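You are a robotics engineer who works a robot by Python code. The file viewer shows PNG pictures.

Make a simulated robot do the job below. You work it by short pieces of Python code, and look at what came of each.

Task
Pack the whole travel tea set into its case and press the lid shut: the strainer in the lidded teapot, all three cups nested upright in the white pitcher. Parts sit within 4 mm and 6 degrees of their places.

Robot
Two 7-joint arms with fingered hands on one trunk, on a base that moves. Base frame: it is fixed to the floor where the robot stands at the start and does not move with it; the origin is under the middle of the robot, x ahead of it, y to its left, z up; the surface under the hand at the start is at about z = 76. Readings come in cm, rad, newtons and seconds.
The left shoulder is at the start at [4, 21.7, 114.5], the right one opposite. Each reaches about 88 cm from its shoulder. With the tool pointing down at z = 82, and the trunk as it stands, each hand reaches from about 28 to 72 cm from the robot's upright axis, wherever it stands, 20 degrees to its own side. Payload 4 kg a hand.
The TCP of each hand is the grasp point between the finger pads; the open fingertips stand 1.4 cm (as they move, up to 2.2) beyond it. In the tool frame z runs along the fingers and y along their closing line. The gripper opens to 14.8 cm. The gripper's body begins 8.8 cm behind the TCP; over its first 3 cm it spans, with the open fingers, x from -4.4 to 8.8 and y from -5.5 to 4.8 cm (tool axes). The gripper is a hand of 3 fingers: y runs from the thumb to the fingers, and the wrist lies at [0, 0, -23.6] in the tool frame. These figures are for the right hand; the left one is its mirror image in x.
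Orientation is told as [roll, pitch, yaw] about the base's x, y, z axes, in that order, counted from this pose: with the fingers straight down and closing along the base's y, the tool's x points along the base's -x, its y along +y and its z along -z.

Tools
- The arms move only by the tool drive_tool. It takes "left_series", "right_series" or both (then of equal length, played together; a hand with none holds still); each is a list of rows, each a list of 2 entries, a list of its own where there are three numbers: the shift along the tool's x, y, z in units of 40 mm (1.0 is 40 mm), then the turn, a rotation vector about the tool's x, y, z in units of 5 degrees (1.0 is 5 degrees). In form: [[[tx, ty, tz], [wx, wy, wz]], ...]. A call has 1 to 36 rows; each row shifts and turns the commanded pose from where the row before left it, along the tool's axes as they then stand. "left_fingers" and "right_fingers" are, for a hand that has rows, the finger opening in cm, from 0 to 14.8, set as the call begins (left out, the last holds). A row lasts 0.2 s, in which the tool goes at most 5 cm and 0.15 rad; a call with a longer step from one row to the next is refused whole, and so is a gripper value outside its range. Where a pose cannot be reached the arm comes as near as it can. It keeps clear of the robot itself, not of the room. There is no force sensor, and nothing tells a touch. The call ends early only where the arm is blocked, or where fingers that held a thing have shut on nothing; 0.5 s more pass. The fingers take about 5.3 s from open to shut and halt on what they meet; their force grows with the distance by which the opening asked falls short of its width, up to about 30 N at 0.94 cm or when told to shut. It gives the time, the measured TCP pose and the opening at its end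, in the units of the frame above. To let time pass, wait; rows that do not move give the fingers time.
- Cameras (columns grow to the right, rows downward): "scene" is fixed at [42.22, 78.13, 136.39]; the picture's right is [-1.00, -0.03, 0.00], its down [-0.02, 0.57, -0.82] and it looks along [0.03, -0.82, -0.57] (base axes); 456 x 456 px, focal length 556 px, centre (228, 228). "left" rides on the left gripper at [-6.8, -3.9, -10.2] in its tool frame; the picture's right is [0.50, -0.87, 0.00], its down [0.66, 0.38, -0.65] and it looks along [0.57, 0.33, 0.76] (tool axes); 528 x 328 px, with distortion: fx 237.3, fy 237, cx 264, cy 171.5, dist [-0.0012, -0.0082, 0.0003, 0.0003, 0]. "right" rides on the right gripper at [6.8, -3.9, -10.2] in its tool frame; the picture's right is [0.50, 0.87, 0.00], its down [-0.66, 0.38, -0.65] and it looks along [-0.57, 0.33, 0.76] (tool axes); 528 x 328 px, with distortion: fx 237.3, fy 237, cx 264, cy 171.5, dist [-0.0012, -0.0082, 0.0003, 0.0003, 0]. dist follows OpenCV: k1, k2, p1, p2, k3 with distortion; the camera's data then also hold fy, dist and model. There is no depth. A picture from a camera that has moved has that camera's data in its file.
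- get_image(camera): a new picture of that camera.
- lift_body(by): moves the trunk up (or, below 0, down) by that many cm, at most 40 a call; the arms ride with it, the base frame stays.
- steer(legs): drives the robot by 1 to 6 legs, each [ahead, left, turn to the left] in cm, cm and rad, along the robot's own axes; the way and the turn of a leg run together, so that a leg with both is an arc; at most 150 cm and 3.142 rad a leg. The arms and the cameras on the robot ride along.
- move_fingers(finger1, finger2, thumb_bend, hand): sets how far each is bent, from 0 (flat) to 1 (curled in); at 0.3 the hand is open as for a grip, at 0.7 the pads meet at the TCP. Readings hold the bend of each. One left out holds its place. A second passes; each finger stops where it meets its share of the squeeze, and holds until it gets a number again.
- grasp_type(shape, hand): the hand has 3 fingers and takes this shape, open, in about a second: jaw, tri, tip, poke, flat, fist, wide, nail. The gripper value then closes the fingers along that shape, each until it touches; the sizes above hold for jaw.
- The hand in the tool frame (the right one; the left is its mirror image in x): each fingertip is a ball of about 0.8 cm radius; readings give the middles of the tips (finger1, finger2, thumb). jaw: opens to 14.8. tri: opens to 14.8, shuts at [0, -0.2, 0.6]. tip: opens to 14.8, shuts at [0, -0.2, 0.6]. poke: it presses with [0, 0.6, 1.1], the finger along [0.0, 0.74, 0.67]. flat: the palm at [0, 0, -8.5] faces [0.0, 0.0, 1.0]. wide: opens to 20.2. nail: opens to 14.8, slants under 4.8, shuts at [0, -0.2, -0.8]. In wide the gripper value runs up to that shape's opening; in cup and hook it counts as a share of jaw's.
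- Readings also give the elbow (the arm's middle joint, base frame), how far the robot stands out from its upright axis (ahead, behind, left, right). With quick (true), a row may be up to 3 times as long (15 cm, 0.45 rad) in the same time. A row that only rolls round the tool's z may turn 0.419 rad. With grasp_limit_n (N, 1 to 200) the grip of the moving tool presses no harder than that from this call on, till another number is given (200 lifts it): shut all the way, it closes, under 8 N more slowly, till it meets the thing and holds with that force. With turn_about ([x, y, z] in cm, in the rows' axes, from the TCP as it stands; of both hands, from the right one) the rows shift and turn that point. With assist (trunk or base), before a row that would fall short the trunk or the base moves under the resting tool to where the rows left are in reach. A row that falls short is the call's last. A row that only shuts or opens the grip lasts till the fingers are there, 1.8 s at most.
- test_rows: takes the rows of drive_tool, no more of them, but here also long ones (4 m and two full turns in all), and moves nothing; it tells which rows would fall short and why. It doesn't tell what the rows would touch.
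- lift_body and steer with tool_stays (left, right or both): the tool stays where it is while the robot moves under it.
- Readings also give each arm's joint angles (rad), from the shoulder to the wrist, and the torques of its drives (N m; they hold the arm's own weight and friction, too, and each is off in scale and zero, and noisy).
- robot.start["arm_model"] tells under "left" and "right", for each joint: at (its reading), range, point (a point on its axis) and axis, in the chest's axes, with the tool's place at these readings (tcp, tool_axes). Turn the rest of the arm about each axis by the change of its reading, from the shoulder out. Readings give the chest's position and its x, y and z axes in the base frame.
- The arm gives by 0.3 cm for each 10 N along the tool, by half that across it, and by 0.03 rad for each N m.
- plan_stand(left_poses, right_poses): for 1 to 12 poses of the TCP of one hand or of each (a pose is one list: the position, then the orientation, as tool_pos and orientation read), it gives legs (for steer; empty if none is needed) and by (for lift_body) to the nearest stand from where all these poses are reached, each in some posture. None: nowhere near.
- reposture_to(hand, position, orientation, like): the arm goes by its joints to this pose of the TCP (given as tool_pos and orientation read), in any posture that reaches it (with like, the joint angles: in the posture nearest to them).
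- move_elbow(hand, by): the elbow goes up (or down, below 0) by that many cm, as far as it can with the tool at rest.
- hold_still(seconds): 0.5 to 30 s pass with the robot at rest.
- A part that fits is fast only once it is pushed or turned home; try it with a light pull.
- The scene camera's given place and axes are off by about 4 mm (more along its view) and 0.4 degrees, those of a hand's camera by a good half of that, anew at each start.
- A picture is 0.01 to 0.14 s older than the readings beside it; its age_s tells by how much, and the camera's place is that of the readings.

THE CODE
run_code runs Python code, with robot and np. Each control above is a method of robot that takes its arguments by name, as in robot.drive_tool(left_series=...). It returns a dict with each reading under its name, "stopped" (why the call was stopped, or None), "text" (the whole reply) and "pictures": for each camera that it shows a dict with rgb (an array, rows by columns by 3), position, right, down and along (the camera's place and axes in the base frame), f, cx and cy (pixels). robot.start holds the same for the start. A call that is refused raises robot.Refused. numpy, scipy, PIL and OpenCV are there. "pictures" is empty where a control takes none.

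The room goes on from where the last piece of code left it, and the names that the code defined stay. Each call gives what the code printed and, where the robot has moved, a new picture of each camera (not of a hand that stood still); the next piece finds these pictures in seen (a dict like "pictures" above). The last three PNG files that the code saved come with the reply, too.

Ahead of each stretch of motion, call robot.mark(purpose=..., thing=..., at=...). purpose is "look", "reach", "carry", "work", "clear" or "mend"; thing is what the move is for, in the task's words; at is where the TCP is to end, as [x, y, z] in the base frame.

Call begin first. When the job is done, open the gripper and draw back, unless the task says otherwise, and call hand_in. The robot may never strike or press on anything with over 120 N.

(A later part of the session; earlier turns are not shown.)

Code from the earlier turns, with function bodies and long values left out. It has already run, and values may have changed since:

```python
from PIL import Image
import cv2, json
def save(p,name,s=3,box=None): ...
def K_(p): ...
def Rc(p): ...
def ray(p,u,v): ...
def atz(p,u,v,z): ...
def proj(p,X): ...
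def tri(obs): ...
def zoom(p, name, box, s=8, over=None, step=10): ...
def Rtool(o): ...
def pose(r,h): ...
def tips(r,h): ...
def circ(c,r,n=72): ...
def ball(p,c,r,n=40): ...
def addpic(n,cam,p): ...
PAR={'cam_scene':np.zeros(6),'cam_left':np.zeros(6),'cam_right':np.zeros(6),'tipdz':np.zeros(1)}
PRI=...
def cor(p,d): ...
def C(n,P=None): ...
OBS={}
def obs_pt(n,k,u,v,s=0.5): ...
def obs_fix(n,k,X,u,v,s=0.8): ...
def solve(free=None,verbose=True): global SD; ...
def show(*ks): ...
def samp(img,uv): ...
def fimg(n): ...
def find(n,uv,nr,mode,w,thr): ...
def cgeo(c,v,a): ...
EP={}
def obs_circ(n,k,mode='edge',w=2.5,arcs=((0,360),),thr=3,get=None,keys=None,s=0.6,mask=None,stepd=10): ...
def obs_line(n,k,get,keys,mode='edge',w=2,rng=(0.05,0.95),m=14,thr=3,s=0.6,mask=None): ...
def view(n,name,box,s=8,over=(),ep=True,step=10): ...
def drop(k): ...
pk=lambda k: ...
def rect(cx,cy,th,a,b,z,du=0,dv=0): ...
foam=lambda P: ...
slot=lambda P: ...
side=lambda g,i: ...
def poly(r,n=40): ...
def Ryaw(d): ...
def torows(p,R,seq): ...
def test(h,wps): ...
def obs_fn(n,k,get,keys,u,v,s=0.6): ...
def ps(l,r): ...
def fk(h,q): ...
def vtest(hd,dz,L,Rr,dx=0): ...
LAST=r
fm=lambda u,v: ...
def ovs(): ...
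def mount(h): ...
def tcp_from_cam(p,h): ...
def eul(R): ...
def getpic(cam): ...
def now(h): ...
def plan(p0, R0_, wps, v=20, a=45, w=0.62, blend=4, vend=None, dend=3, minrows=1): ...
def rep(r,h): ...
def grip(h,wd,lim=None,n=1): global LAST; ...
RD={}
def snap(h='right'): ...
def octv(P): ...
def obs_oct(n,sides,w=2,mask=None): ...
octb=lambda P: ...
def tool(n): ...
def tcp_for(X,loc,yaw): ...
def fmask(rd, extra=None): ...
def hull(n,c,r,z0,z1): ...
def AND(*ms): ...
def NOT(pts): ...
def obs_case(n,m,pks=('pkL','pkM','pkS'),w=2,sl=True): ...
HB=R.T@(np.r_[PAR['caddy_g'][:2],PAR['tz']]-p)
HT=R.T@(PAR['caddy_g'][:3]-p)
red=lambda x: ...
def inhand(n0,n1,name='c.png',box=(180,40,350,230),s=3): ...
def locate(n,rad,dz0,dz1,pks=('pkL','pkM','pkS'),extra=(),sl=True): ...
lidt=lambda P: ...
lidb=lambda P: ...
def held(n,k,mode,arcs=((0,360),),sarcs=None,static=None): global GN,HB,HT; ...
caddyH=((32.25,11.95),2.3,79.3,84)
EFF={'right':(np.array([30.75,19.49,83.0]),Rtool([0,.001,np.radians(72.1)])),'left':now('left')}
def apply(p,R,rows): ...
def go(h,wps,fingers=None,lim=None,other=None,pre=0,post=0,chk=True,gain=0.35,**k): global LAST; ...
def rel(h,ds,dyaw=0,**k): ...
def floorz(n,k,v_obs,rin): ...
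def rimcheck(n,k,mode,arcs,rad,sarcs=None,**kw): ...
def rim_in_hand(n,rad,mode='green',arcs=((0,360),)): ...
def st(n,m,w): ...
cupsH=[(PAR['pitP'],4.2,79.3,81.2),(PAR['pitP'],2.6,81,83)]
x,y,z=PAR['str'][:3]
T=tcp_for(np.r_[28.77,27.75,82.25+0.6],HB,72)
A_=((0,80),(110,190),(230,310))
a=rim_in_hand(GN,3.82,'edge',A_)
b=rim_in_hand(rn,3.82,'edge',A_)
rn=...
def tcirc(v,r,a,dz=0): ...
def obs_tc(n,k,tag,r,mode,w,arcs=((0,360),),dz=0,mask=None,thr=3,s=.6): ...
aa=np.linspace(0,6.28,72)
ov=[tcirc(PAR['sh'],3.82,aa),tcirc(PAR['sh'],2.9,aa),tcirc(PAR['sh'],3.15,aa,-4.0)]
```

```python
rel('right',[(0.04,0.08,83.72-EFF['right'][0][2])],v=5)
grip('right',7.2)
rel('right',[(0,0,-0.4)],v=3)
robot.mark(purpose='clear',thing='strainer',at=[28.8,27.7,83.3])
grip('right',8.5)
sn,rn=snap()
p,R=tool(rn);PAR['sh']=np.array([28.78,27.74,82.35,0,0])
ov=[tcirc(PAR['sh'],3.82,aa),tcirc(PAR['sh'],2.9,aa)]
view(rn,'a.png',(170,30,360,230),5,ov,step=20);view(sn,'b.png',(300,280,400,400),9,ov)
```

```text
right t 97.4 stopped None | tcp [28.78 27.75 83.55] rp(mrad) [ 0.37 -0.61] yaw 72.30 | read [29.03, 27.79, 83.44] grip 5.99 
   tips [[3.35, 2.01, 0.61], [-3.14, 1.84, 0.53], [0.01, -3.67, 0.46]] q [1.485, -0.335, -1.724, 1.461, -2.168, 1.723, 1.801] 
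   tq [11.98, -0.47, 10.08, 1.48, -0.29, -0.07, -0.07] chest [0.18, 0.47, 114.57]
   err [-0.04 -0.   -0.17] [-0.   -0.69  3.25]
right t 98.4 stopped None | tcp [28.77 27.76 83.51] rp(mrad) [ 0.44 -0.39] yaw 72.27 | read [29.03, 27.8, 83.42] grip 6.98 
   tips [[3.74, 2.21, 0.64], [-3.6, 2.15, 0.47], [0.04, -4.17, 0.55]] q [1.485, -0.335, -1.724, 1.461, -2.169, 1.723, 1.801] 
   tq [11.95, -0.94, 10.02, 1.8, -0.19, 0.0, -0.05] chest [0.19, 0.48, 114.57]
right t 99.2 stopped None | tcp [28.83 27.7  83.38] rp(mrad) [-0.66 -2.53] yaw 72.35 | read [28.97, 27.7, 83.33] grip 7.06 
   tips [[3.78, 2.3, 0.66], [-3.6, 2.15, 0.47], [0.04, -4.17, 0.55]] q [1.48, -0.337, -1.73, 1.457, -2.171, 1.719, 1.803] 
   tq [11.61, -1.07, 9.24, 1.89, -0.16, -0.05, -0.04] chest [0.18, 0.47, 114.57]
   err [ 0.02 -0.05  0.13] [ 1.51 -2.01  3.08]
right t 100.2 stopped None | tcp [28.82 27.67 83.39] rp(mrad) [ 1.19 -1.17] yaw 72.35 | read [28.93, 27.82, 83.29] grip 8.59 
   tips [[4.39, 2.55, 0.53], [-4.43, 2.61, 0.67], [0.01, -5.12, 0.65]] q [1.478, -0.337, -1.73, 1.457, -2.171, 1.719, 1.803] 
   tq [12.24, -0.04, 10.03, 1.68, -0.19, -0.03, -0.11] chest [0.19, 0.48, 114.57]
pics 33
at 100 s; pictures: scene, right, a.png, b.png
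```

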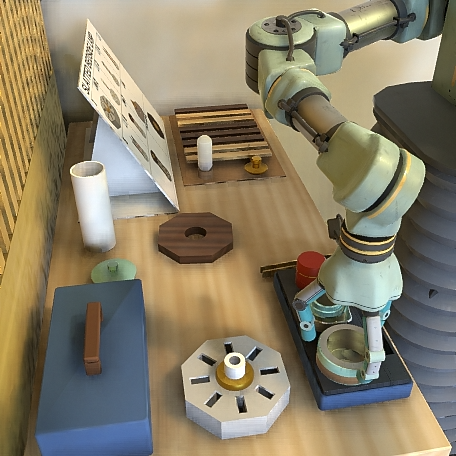

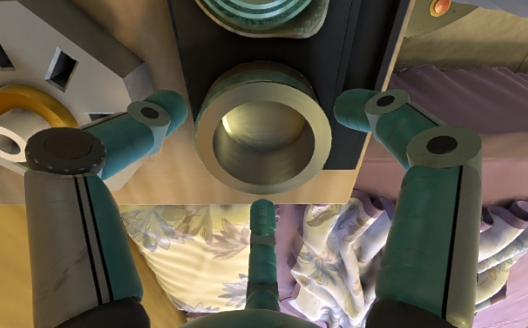

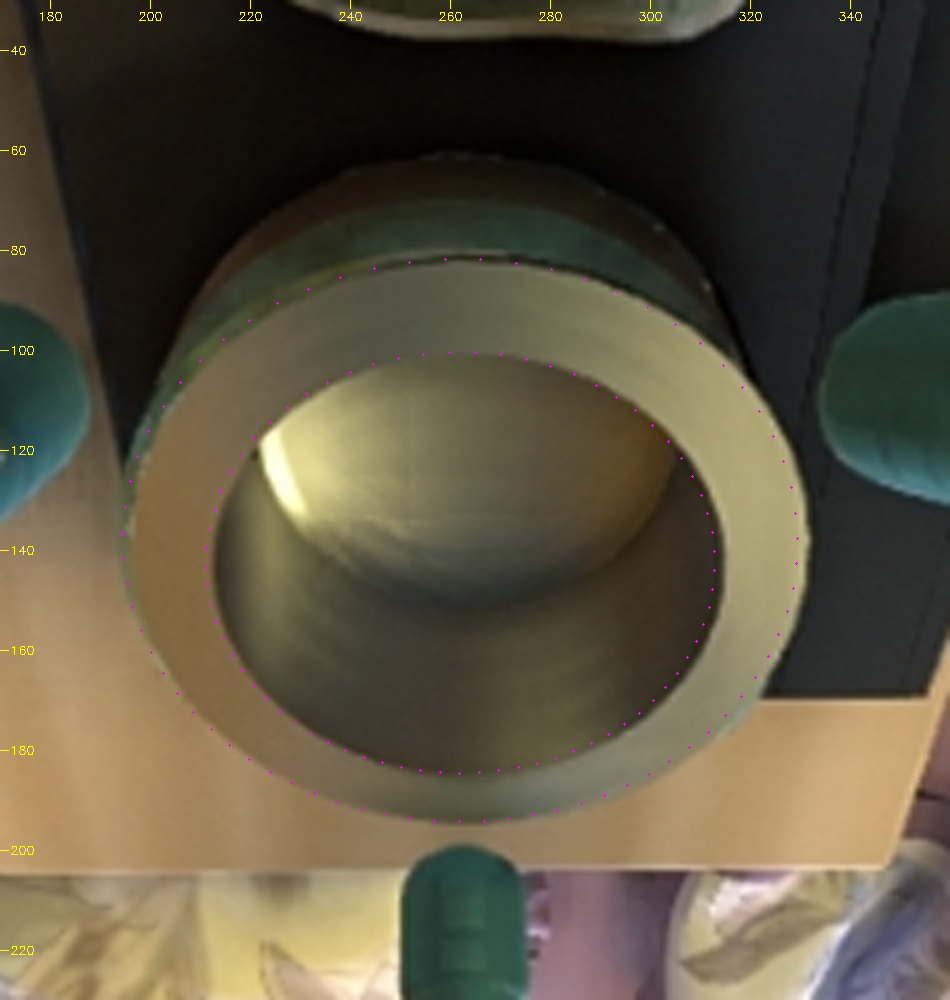

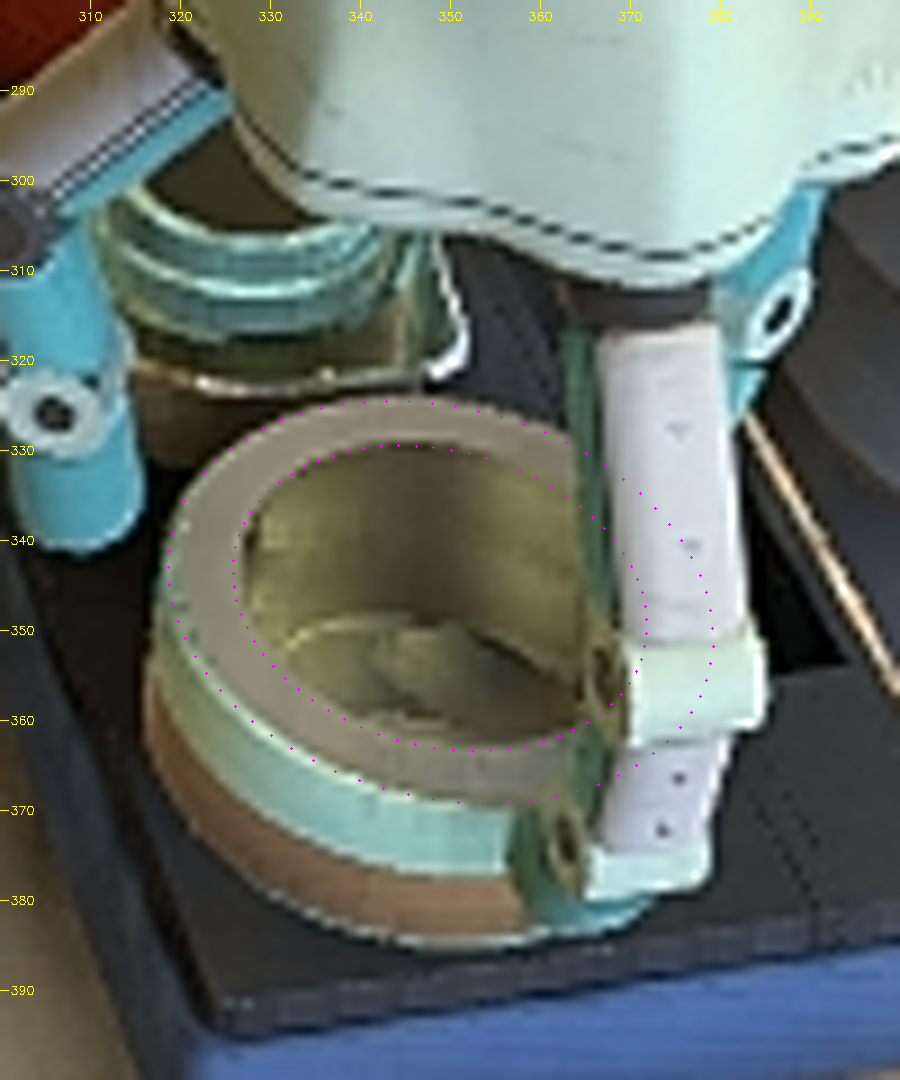

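```python
for w in(3,2):
    obs_tc('r33','sh','i',2.9,'edge',w);obs_tc('s33','sh','i',2.9,'edge',w*.6,arcs=((240,400),));solve(['sh'],False)
print(PAR['sh'][:3],np.degrees(PAR['sh'][3:]));drop('shi');STR=PAR['sh'][:3].copy()
print('tube',tri([(C('s0'),88,168.5),(C('r0'),245.3,220),(C('r1'),168.5,186.5)]));show('plid','knob')
c=PAR['plid'];ims=[]
for n in('r3','r8','r16','r21','r12','s25'):
    u,v=proj(C(n),np.r_[c[:2],77.7])[0];hw=int(round(abs(2.6*C(n)['f']/((np.r_[c[:2],77.7]-C(n)['position'])@C(n)['along']))))
    u=max(u,hw);box=(int(u)-hw,int(v)-hw,int(u)+hw,int(v)+hw)
    zoom(C(n),'t.png',box,420/(2*hw),[circ(np.r_[c[:2],78.6],.9,16),circ(np.r_[c[:2],77.2],.55,12)],step=1000);ims.append(np.array(Image.open('t.png').resize((420,420))))
Image.fromarray(np.concatenate([np.concatenate(ims[:3],1),np.concatenate(ims[3:],1)],0)).save('t.png')
```

```text
[28.68 27.71 82.43] [0.18 0.02]
tube (array([68.38, -1.36, 91.16]), [array([0.2, 0.2]), array([-0. ,  0.6]), array([-0. , -0.5])])
plid [63.92  7.72 76.81  3.7 ] +- [0. 0. 0. 0.]
knob [63.9   7.63 78.55] +- [0. 0. 0.]
at 100 s; pictures: t.png
```

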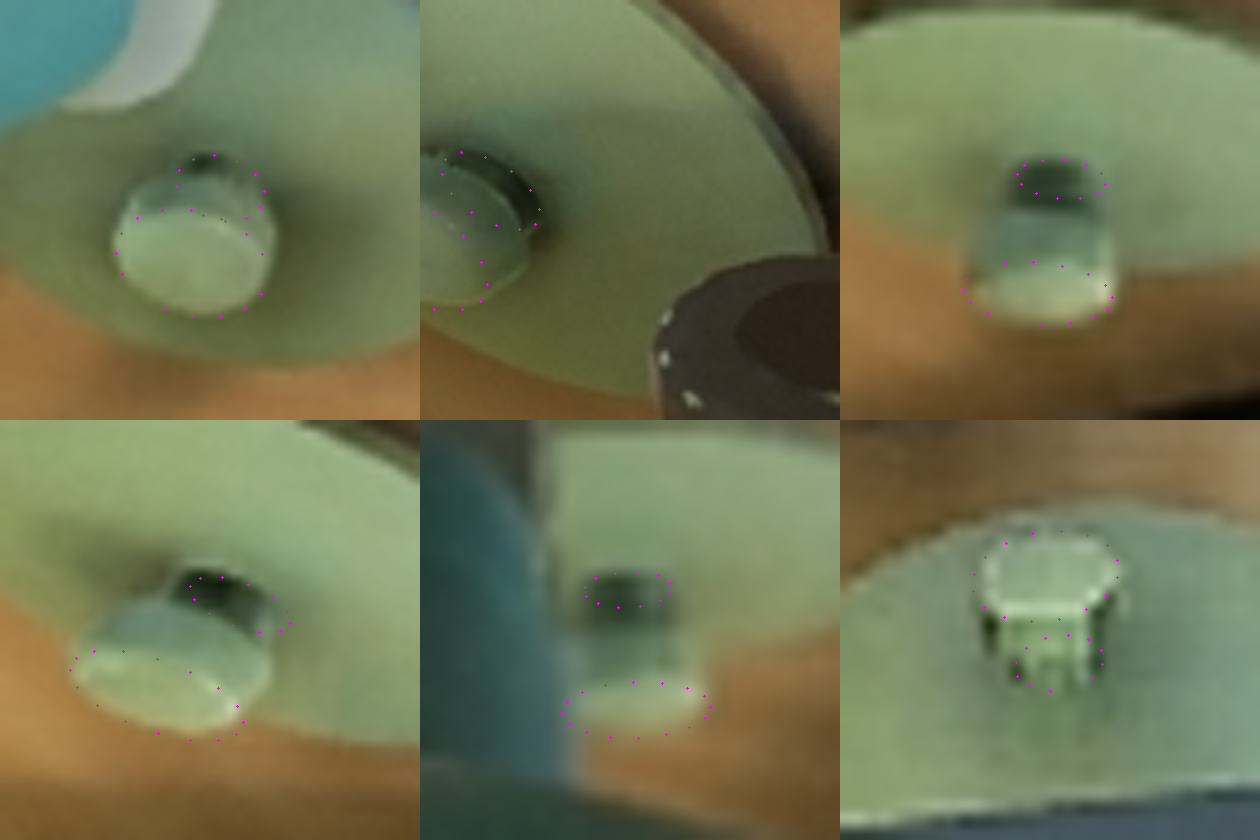

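```python
x,y=PAR['plid'][:2];p=EFF['right'][0]
robot.mark(purpose='reach',thing='teapot lid',at=[x,y,78.75])
def go2(h,wps,split,fingers,**k):
    # one path, with the fingers set only after the first rows have cleared the part
    global LAST
    rows=plan(*EFF[h],wps,**k);t=robot.test_rows(**{h+'_series':rows})['text']
    if 'every row is in reach' not in t: raise RuntimeError(t)
    return rows
t=robot.test_rows(right_series=plan(*EFF['right'],[(p[0],p[1],88,72),(x,y,87.5,8),(x,y,81.3,8)],blend=[(2,4),(4,3)]))['text'];print(t)
assert 'every row is in reach' in t
rel('right',[(0,0,1.6)],v=10)
go('right',[(p[0]+4,p[1]-2.3,88,66),(x,y,87.5,8),(x,y,81.3,8)],fingers=3.0,blend=[(2,4),(4,3)],vend=6,dend=1)
sn,rn=snap()
for w in(4,2):
    obs_circ(rn,'plid','edge',w,mask=fmask(LAST));solve(['pic_'+rn],False)
solve();show('pic_'+rn,'plid');c=PAR['plid']
view(rn,'a.png',(150,30,380,250),4,[ovs()[6],circ(np.r_[c[:2],78.6],.87,24),circ(np.r_[c[:2],77.2],.55,12)],step=20)
```

```text
every row is in reach
right fingertips at the last pose, as now bent (base frame): [[59.3, 9.7, 80.6], [68.0, 10.9, 80.6], [64.7, 2.7, 80.6]]
right t 101.2 stopped None | tcp [28.78 27.68 84.8 ] rp(mrad) [ 0.4  -1.28] yaw 72.37 | read [28.79, 27.68, 84.79] grip 8.53 
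   tips [[4.39, 2.55, 0.53], [-4.43, 2.61, 0.67], [0.01, -5.12, 0.65]] q [1.51, -0.333, -1.709, 1.473, -2.155, 1.738, 1.801] 
   tq [12.68, 0.19, 10.41, 2.0, -0.07, 0.06, -0.11] chest [0.19, 0.48, 114.57]
   err [-0.03 -0.05 -0.1 ] [0.12 0.08 2.35]
right t 104.6 stopped None | tcp [63.97  7.87 81.44] rp(mrad) [ 3.08 -0.68] yaw 7.88 | read [64.12, 7.85, 81.28] grip 2.96 
   tips [[2.04, 1.13, 0.63], [-1.97, 1.16, 0.61], [0.07, -2.3, 0.62]] q [1.445, 0.049, -1.669, 0.693, -2.08, 1.681, 1.789] 
   tq [17.42, 0.82, 6.73, 1.68, -0.26, -0.09, -0.03] chest [0.53, 0.33, 114.44]
   err [0.05 0.16 0.14] [ 3.15 -0.25 -2.1 ]
pics 34
poor: {('s0', 'tip1'): 2.1, ('l0', 'slot0'): 1.9, ('r7', 'pot'): 1.4}
pic_r34 [-0.03 -0.04  0.01 -0.06  0.03  0.01] +- [0.03 0.03 0.03 0.08 0.08 0.09]
plid [63.92  7.73 76.82  3.71] +- [0.04 0.03 0.04 0.01]
at 105 s; pictures: scene, right, a.png
```

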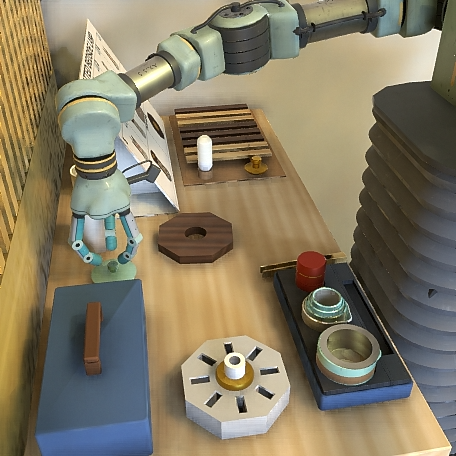

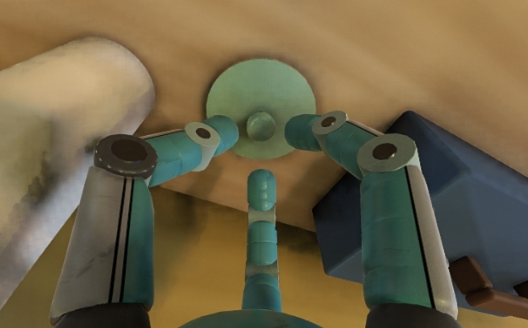

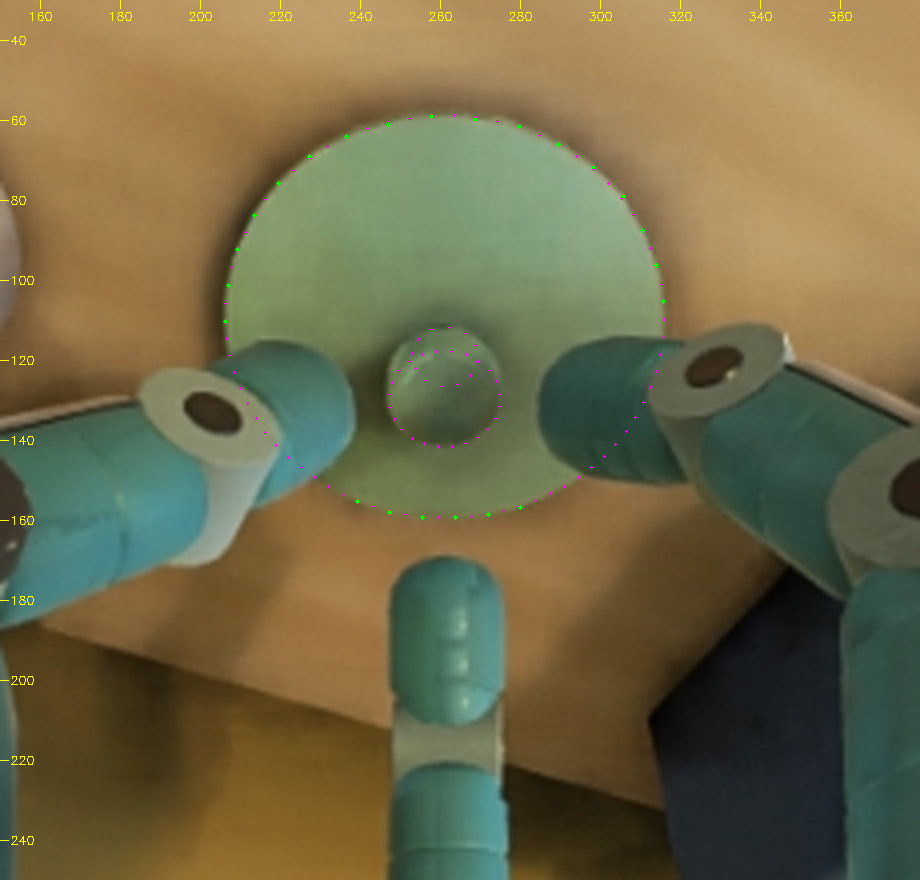

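```python
x,y=PAR['plid'][:2]
go('right',[(x,y,78.68,8)],v=6)
grip('right',0,lim=8,n=3)
sn,rn=snap()
held(rn,'plid','edge',((175,265),(-20,15),(65,100)))
```

```text
right t 105.6 stopped None | tcp [63.83  7.73 78.87] rp(mrad) [ 3.92 -0.2 ] yaw 7.86 | read [64.12, 7.69, 78.68] grip 3.0 
   tips [[1.93, 1.03, 0.5], [-1.97, 1.16, 0.61], [0.07, -2.3, 0.62]] q [1.398, 0.026, -1.665, 0.635, -2.08, 1.635, 1.775] 
   tq [15.04, 0.08, 5.26, 0.86, -0.32, -0.21, -0.15] chest [0.21, 0.28, 114.51]
   err [-0.09 -0.    0.19] [ 3.91  0.34 -2.43]
right t 107.4 stopped None | tcp [64.06  7.53 78.9 ] rp(mrad) [-7.45  0.37] yaw 7.67 | read [64.12, 7.64, 78.77] grip 1.26 
   tips [[1.24, 0.7, 0.56], [-1.32, 0.71, 0.71], [-0.04, -1.3, 0.69]] q [1.401, 0.019, -1.674, 0.621, -2.084, 1.644, 1.77] 
   tq [14.39, -0.84, 5.48, 2.13, 0.27, -0.2, -0.1] chest [0.21, 0.25, 114.5]
pics 35
plid [63.92  7.73 76.82  3.71] +- [0. 0. 0. 0.]
plid_g [64.04  7.68 76.85  3.71] +- [0.05 0.05 0.04 0.01]
pic_r35 [ 0.   -0.01  0.01 -0.02 -0.01 -0.01] +- [0.04 0.04 0.04 0.08 0.09 0.09]
in hand [-0.01  0.17  2.89] [-0.01  0.17  2.03]
at 107 s; pictures: scene, right, a.png
```

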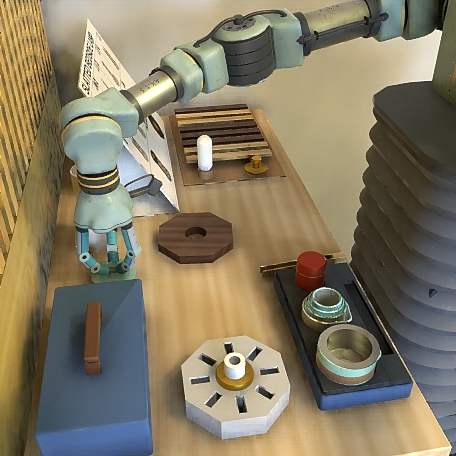

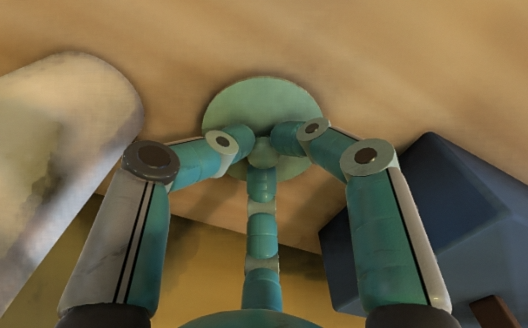

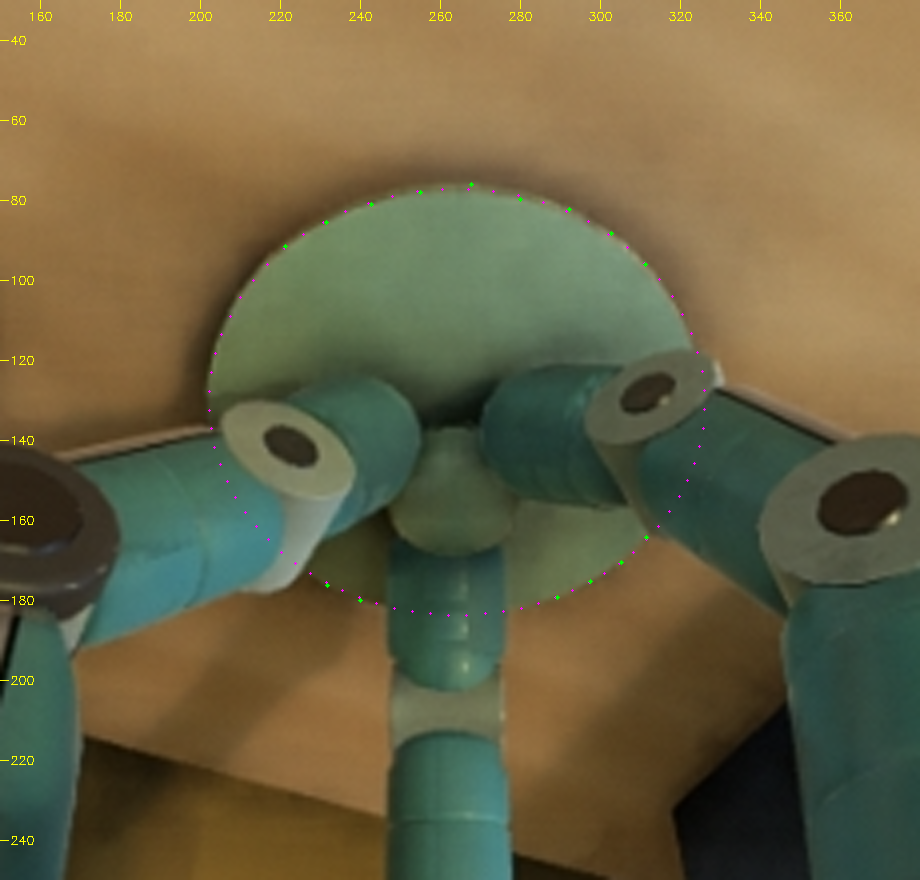

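```python
p=EFF['right'][0];T=tcp_for(np.r_[STR[:2]+[0.03,0.01],STR[2]+0.6],HB,72);print(T)
robot.mark(purpose='carry',thing='teapot lid',at=[T[0],T[1],84.8])
rel('right',[(0,0,2)],v=8)
sn,rn=snap()
def lidfit(n,w0=7,sn=None):
    p,R=tool(n);PAR['lh']=np.r_[p+R@HT,0,0];PRI['lh']=(PAR['lh'].copy(),np.array([.3,.3,.3,.05,.05]));m=fmask(RD[int(n[1:])])
    yaw=np.degrees(eul(R)[2])-8;arcs=[(a+yaw,b+yaw) for a,b in((155,280),(-15,15),(65,100))]
    for w in(w0,3,2):
        obs_tc(n,'lh','o',3.71,'edge',w,arcs=arcs)
        if sn: obs_tc(sn,'lh','o',3.71,'edge',w*.5,arcs=((0,90),))
        solve(['lh'],False)
    v=PAR['lh'];print('lid',v[:3],'tilt',np.degrees(v[3:]),'in hand',R.T@(v[:3]-p))
    ov=[tcirc(v,3.71,aa),circ(STR,2.9),circ(STR,3.82)];view(n,'a.png',(170,30,360,230),5,ov,step=20)
    if sn: view(sn,'b.png',(300,280,400,400),9,ov)
    drop('lho');return R.T@(v[:3]-p)
b=lidfit(rn)
assert abs(b-HT).max()<0.35 and LAST['right_grip_width']>0.6
go('right',[(p[0]-0.3,p[1]+0.2,88.5,8),(52,13,88.5,18),(T[0],T[1],88.5,72),(*T,72)],blend=[(2.5,3),4,(3,1.5)],vend=4,dend=1)
sn,rn=snap()
m=locate(rn,3.9,-2.5,0,extra=[caddyH]+cupsH+[(PAR['potP'],4,79.3,82.5)],pks=())
b=lidfit(rn,sn=sn);inhand(GN,rn)
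```

```text
[28.87 27.66 85.92]
right t 109.4 stopped None | tcp [63.78  7.53 80.71] rp(mrad) [-4.79  1.73] yaw 7.72 | read [63.94, 7.66, 80.52] grip 1.21 
   tips [[1.3, 0.86, 0.61], [-1.32, 0.71, 0.71], [-0.04, -1.3, 0.69]] q [1.433, 0.047, -1.676, 0.691, -2.082, 1.672, 1.796] 
   tq [18.47, 0.66, 6.8, 1.54, -0.28, 0.01, -0.03] chest [0.35, 0.35, 114.55]
   err [-0.11 -0.2  -0.04] [-6.35  0.94 -3.98]
pics 36
lid [63.79  7.7  78.63] tilt [ 0.97 -0.42] in hand [-0.03  0.17  2.08]
Traceback (most recent call last):
  File "code52", line 17, in <module>
    b=lidfit(rn)
  File "code52", line 14, in lidfit
    ov=[tcirc(v,3.71,aa),circ(STR,2.9),circ(STR,3.82)];view(n,'a.png',(170,30,360,230),5,ov,step=20)
                                                       ~~~~^^^^^^^^^^^^^^^^^^^^^^^^^^^^^^^^^^^^^^^^^
  File "code8", line 48, in view
    zoom(C(n),name,box,s,over,step)
    ~~~~^^^^^^^^^^^^^^^^^^^^^^^^^^^
  File "code2", line 39, in zoom
    cv2.circle(im,(int(round((u-box[0])*s)),int(round((v-box[1])*s))),1,(255,0,255),-1)
    ~~~~~~~~~~^^^^^^^^^^^^^^^^^^^^^^^^^^^^^^^^^^^^^^^^^^^^^^^^^^^^^^^^^^^^^^^^^^^^^^^^^
cv2.error: OpenCV(4.12.0) :-1: error: (-5:Bad argument) in function 'circle'
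> Overload resolution failed:
>  - Can't parse 'center'. Sequence item with index 0 has a wrong type
>  - Can't parse 'center'. Sequence item with index 0 has a wrong type
at 109 s; pictures: scene, right
```

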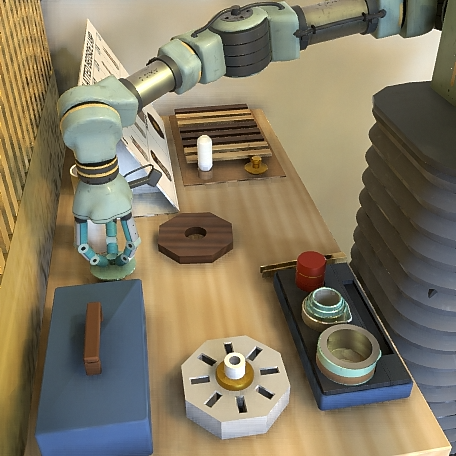

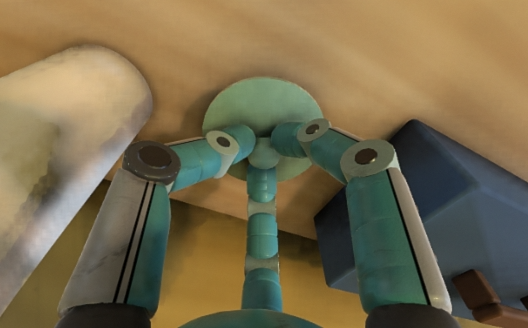

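```python
_proj=proj
def proj(p,X): return np.clip(_proj(p,X),-1e5,1e5)
go('right',[(p[0]-0.3,p[1]+0.2,88.5,8),(52,13,88.5,18),(T[0],T[1],88.5,72),(*T,72)],blend=[(2.5,3),4,(3,1.5)],vend=4,dend=1)
sn,rn=snap()
m=locate(rn,3.9,-2.5,0,extra=[caddyH]+cupsH+[(PAR['potP'],4,79.3,82.5)],pks=())
b=lidfit(rn,sn=sn);inhand(GN,rn);print(STR,tool(rn)[0],EFF['right'][0])
```

```text
right t 113.8 stopped None | tcp [28.88 27.55 85.73] rp(mrad) [ 0.99 -1.91] yaw 71.86 | read [29.03, 27.61, 85.71] grip 1.21 
   tips [[1.3, 0.86, 0.61], [-1.25, 0.84, 0.54], [0.04, -1.14, 0.59]] q [1.532, -0.332, -1.702, 1.478, -2.135, 1.74, 1.808] 
   tq [11.99, 0.07, 10.02, 1.03, -0.14, -0.09, -0.15] chest [0.34, 0.6, 114.52]
   err [ 0.01 -0.1  -0.2 ] [ 2.13  0.35 -2.36]
pics 37
pic_r37 [ 0.01  0.   -0.    0.   -0.02 -0.01] +- [0.03 0.04 0.04 0.09 0.08 0.08]
lid [28.67 27.73 83.46] tilt [2.36 1.76] in hand [-0.11  0.24  2.28]
[28.68 27.71 82.43] [28.86 27.55 85.73] [28.87 27.62 85.85]
at 114 s; pictures: scene, right, a.png, b.png, c.png
```

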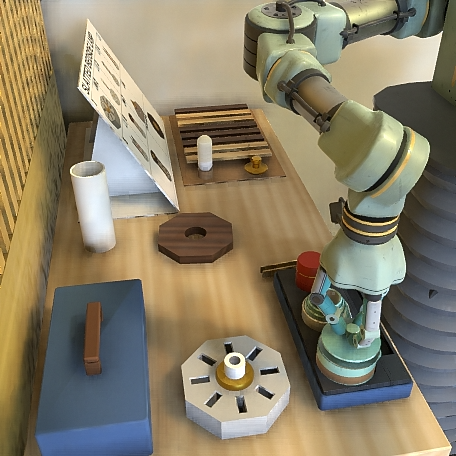

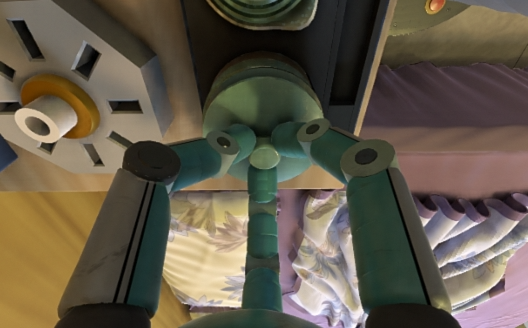

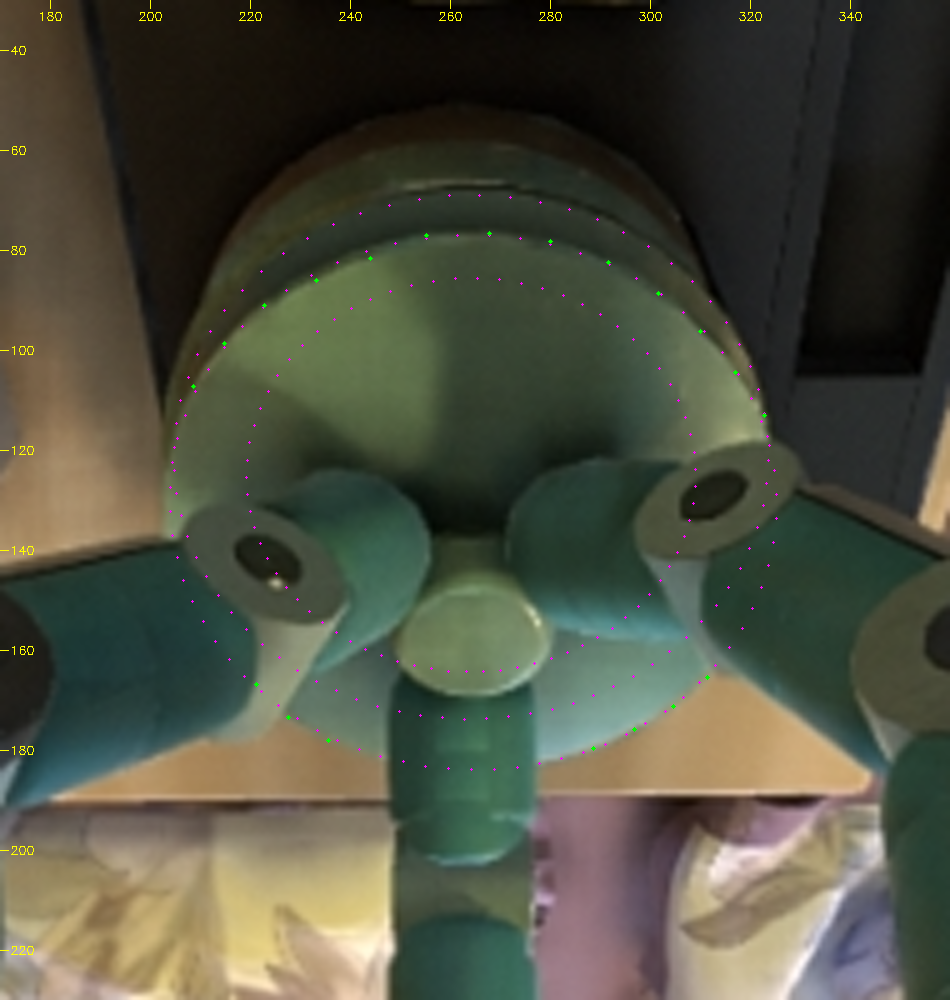

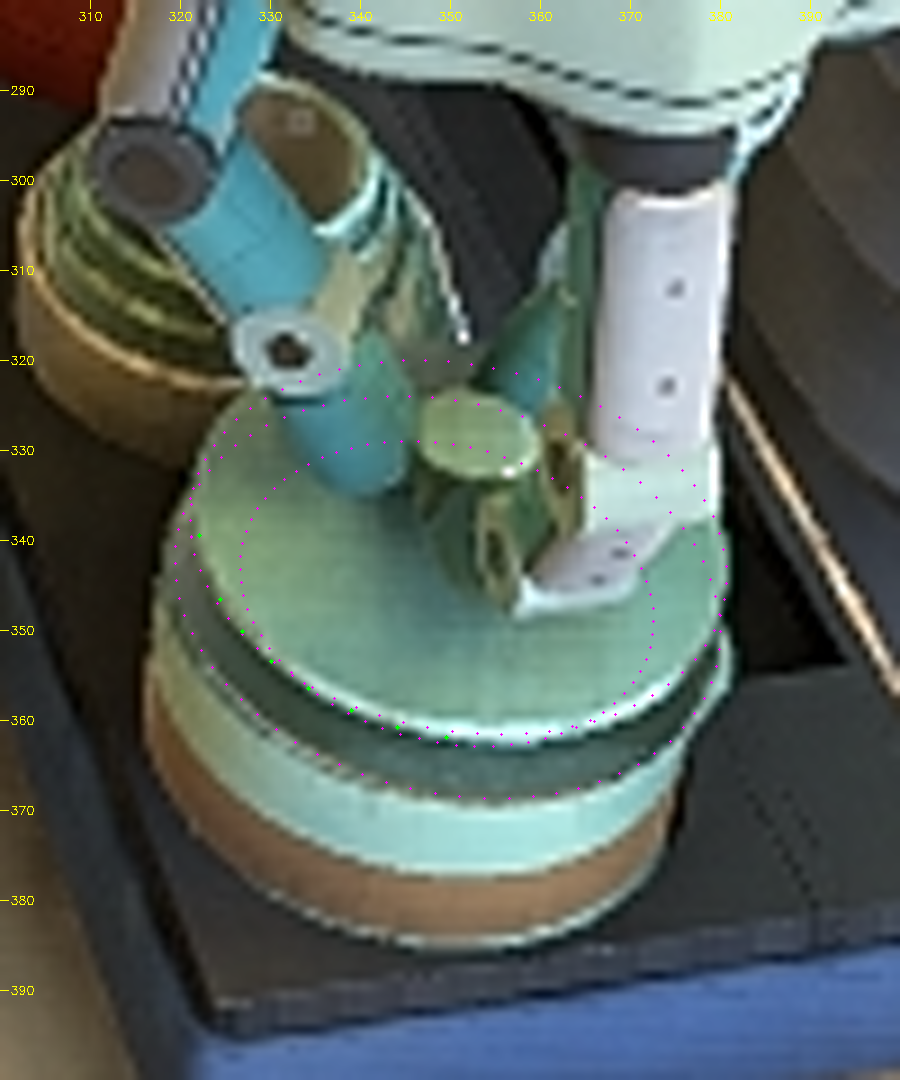

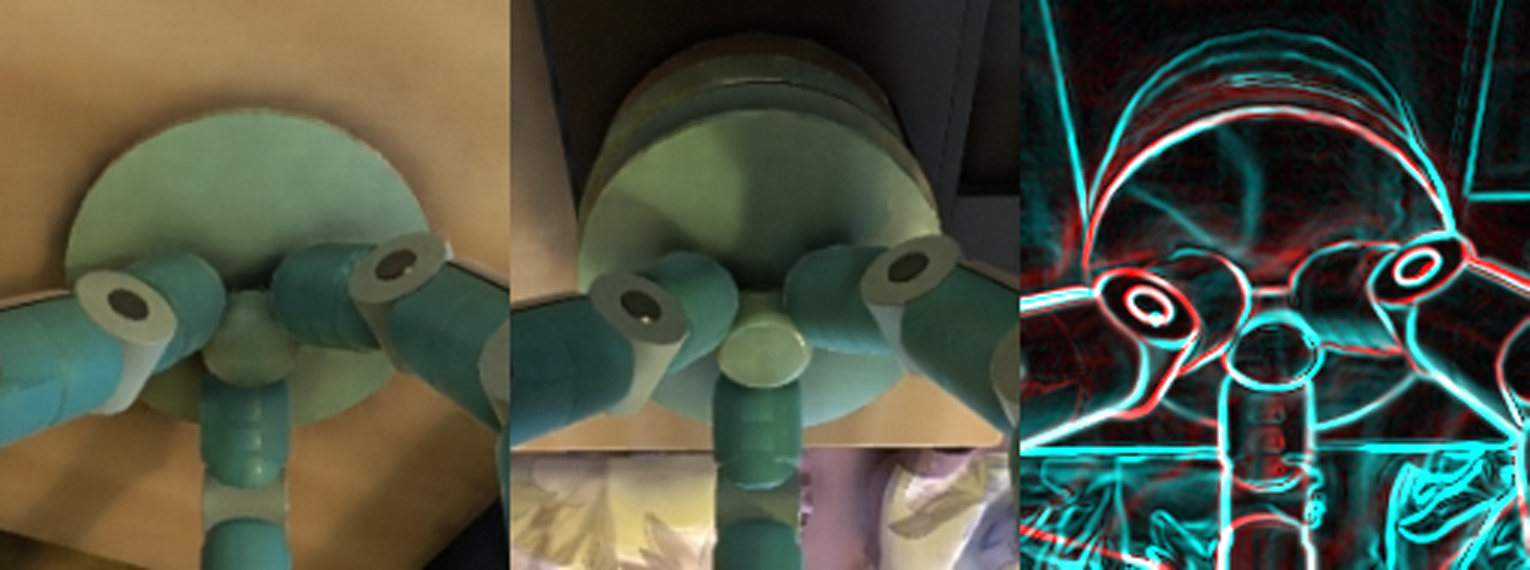

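```python
rel('right',[(0,-0.05,84.74-EFF['right'][0][2])],v=2.5)
sn,rn=snap();b=lidfit(rn,4,sn=sn);inhand('r37',rn)
```

```text
right t 114.7 stopped None | tcp [28.91 27.66 84.69] rp(mrad) [ 1.39 -1.78] yaw 71.88 | read [29.03, 27.53, 84.55] grip 1.21 
   tips [[1.3, 0.86, 0.61], [-1.25, 0.84, 0.54], [0.04, -1.14, 0.59]] q [1.513, -0.33, -1.717, 1.477, -2.145, 1.724, 1.813] 
   tq [11.64, 0.24, 9.4, 2.05, -0.15, 0.01, -0.05] chest [0.34, 0.6, 114.53]
   err [ 0.04  0.09 -0.05] [ 1.38  0.65 -1.27]
pics 38
lid [28.69 27.73 82.67] tilt [ 0.14 -0.14] in hand [0.01 0.23 2.02]
at 115 s; pictures: scene, right, a.png, b.png, c.png
```

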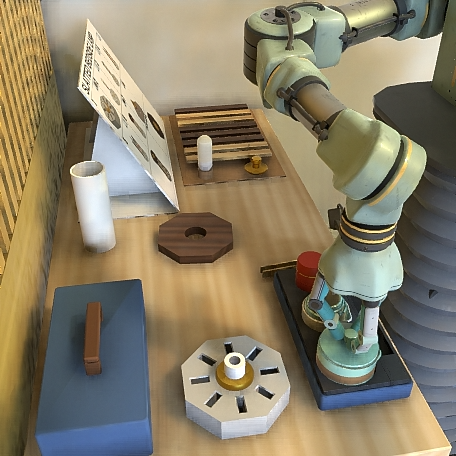

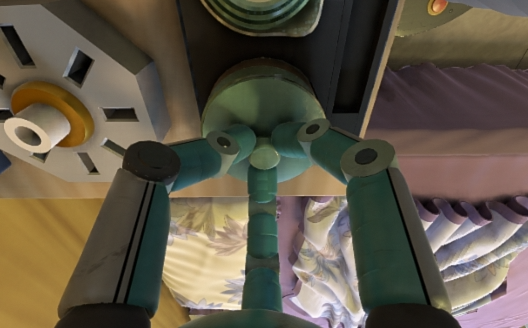

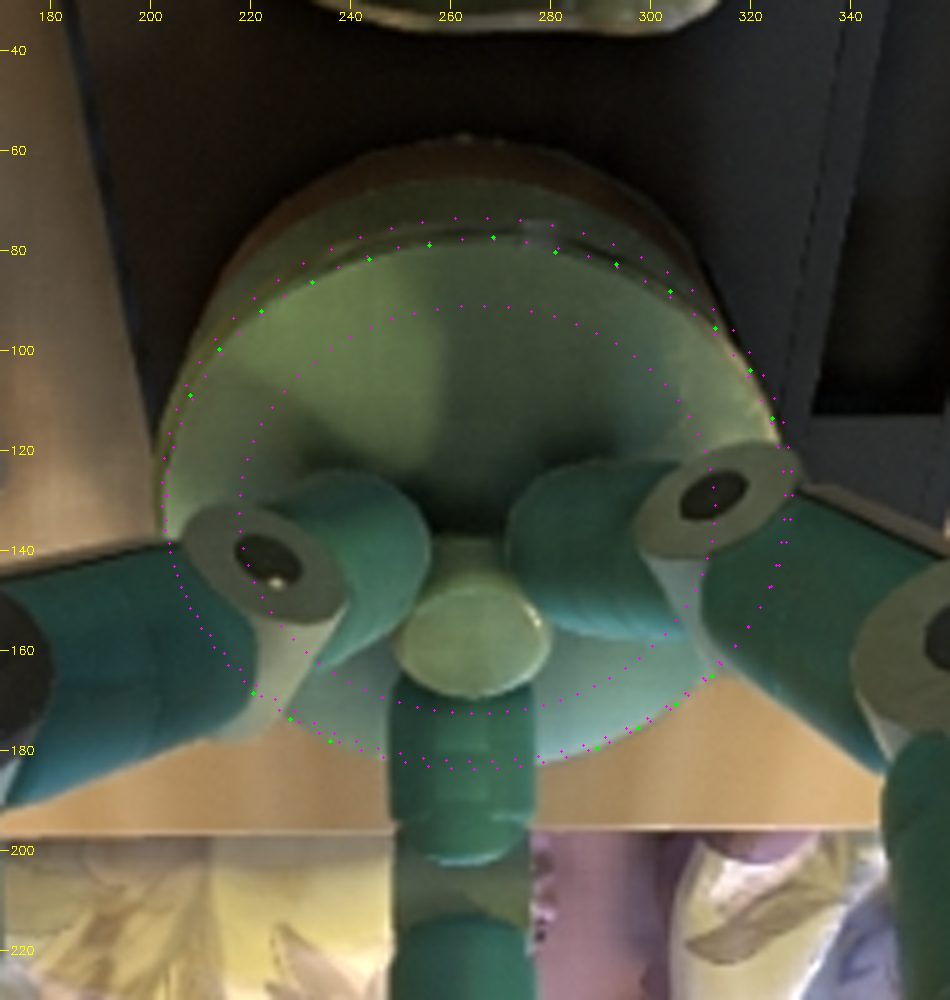

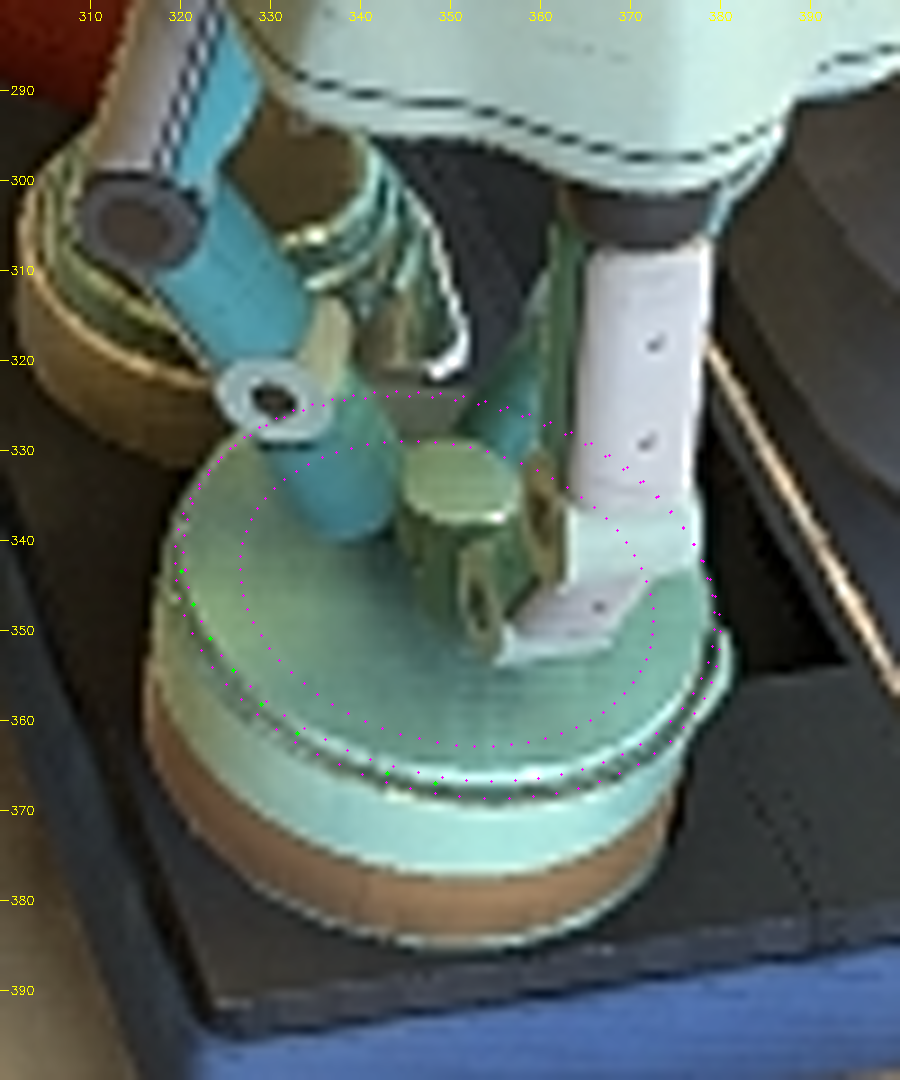

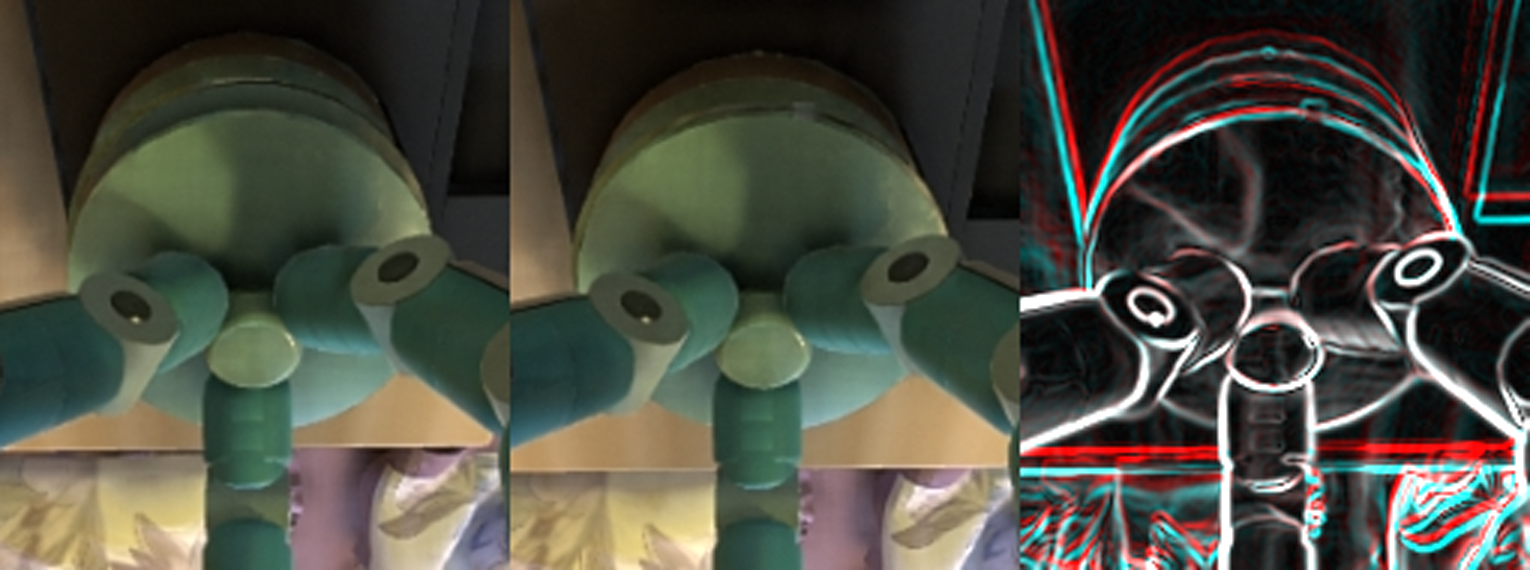

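```python
PAR['tg']=np.array([32.5,3.95,np.radians(18.3),7.4,0.72,0.8,77.15]) # cx,cy,theta,halfL,halfW block,halfW tips,ztop
def tgv(P,z=None,k='tg'):
    v=P[k];e1=np.array([np.cos(v[2]),np.sin(v[2]),0]);e2=np.array([-e1[1],e1[0],0]);c=np.array([v[0],v[1],v[6] if z is None else z])
    return np.array([c-v[3]*e1-v[4]*e2,c+v[3]*e1-v[5]*e2,c+v[3]*e1+v[5]*e2,c-v[3]*e1+v[4]*e2])
tgb=lambda P:tgv(P,P['tz'][0])
ov=[poly(tgv(PAR),20),poly(tgb(PAR),10)]
view('s2','a.png',(250,240,360,285),12,ov,ep=False);view('r30','b.png',(190,195,370,265),8,ov,ep=False);view('r5','c.png',(130,0,260,70),10,ov,ep=False)
```

```text
at 115 s; pictures: a.png, b.png, c.png
```

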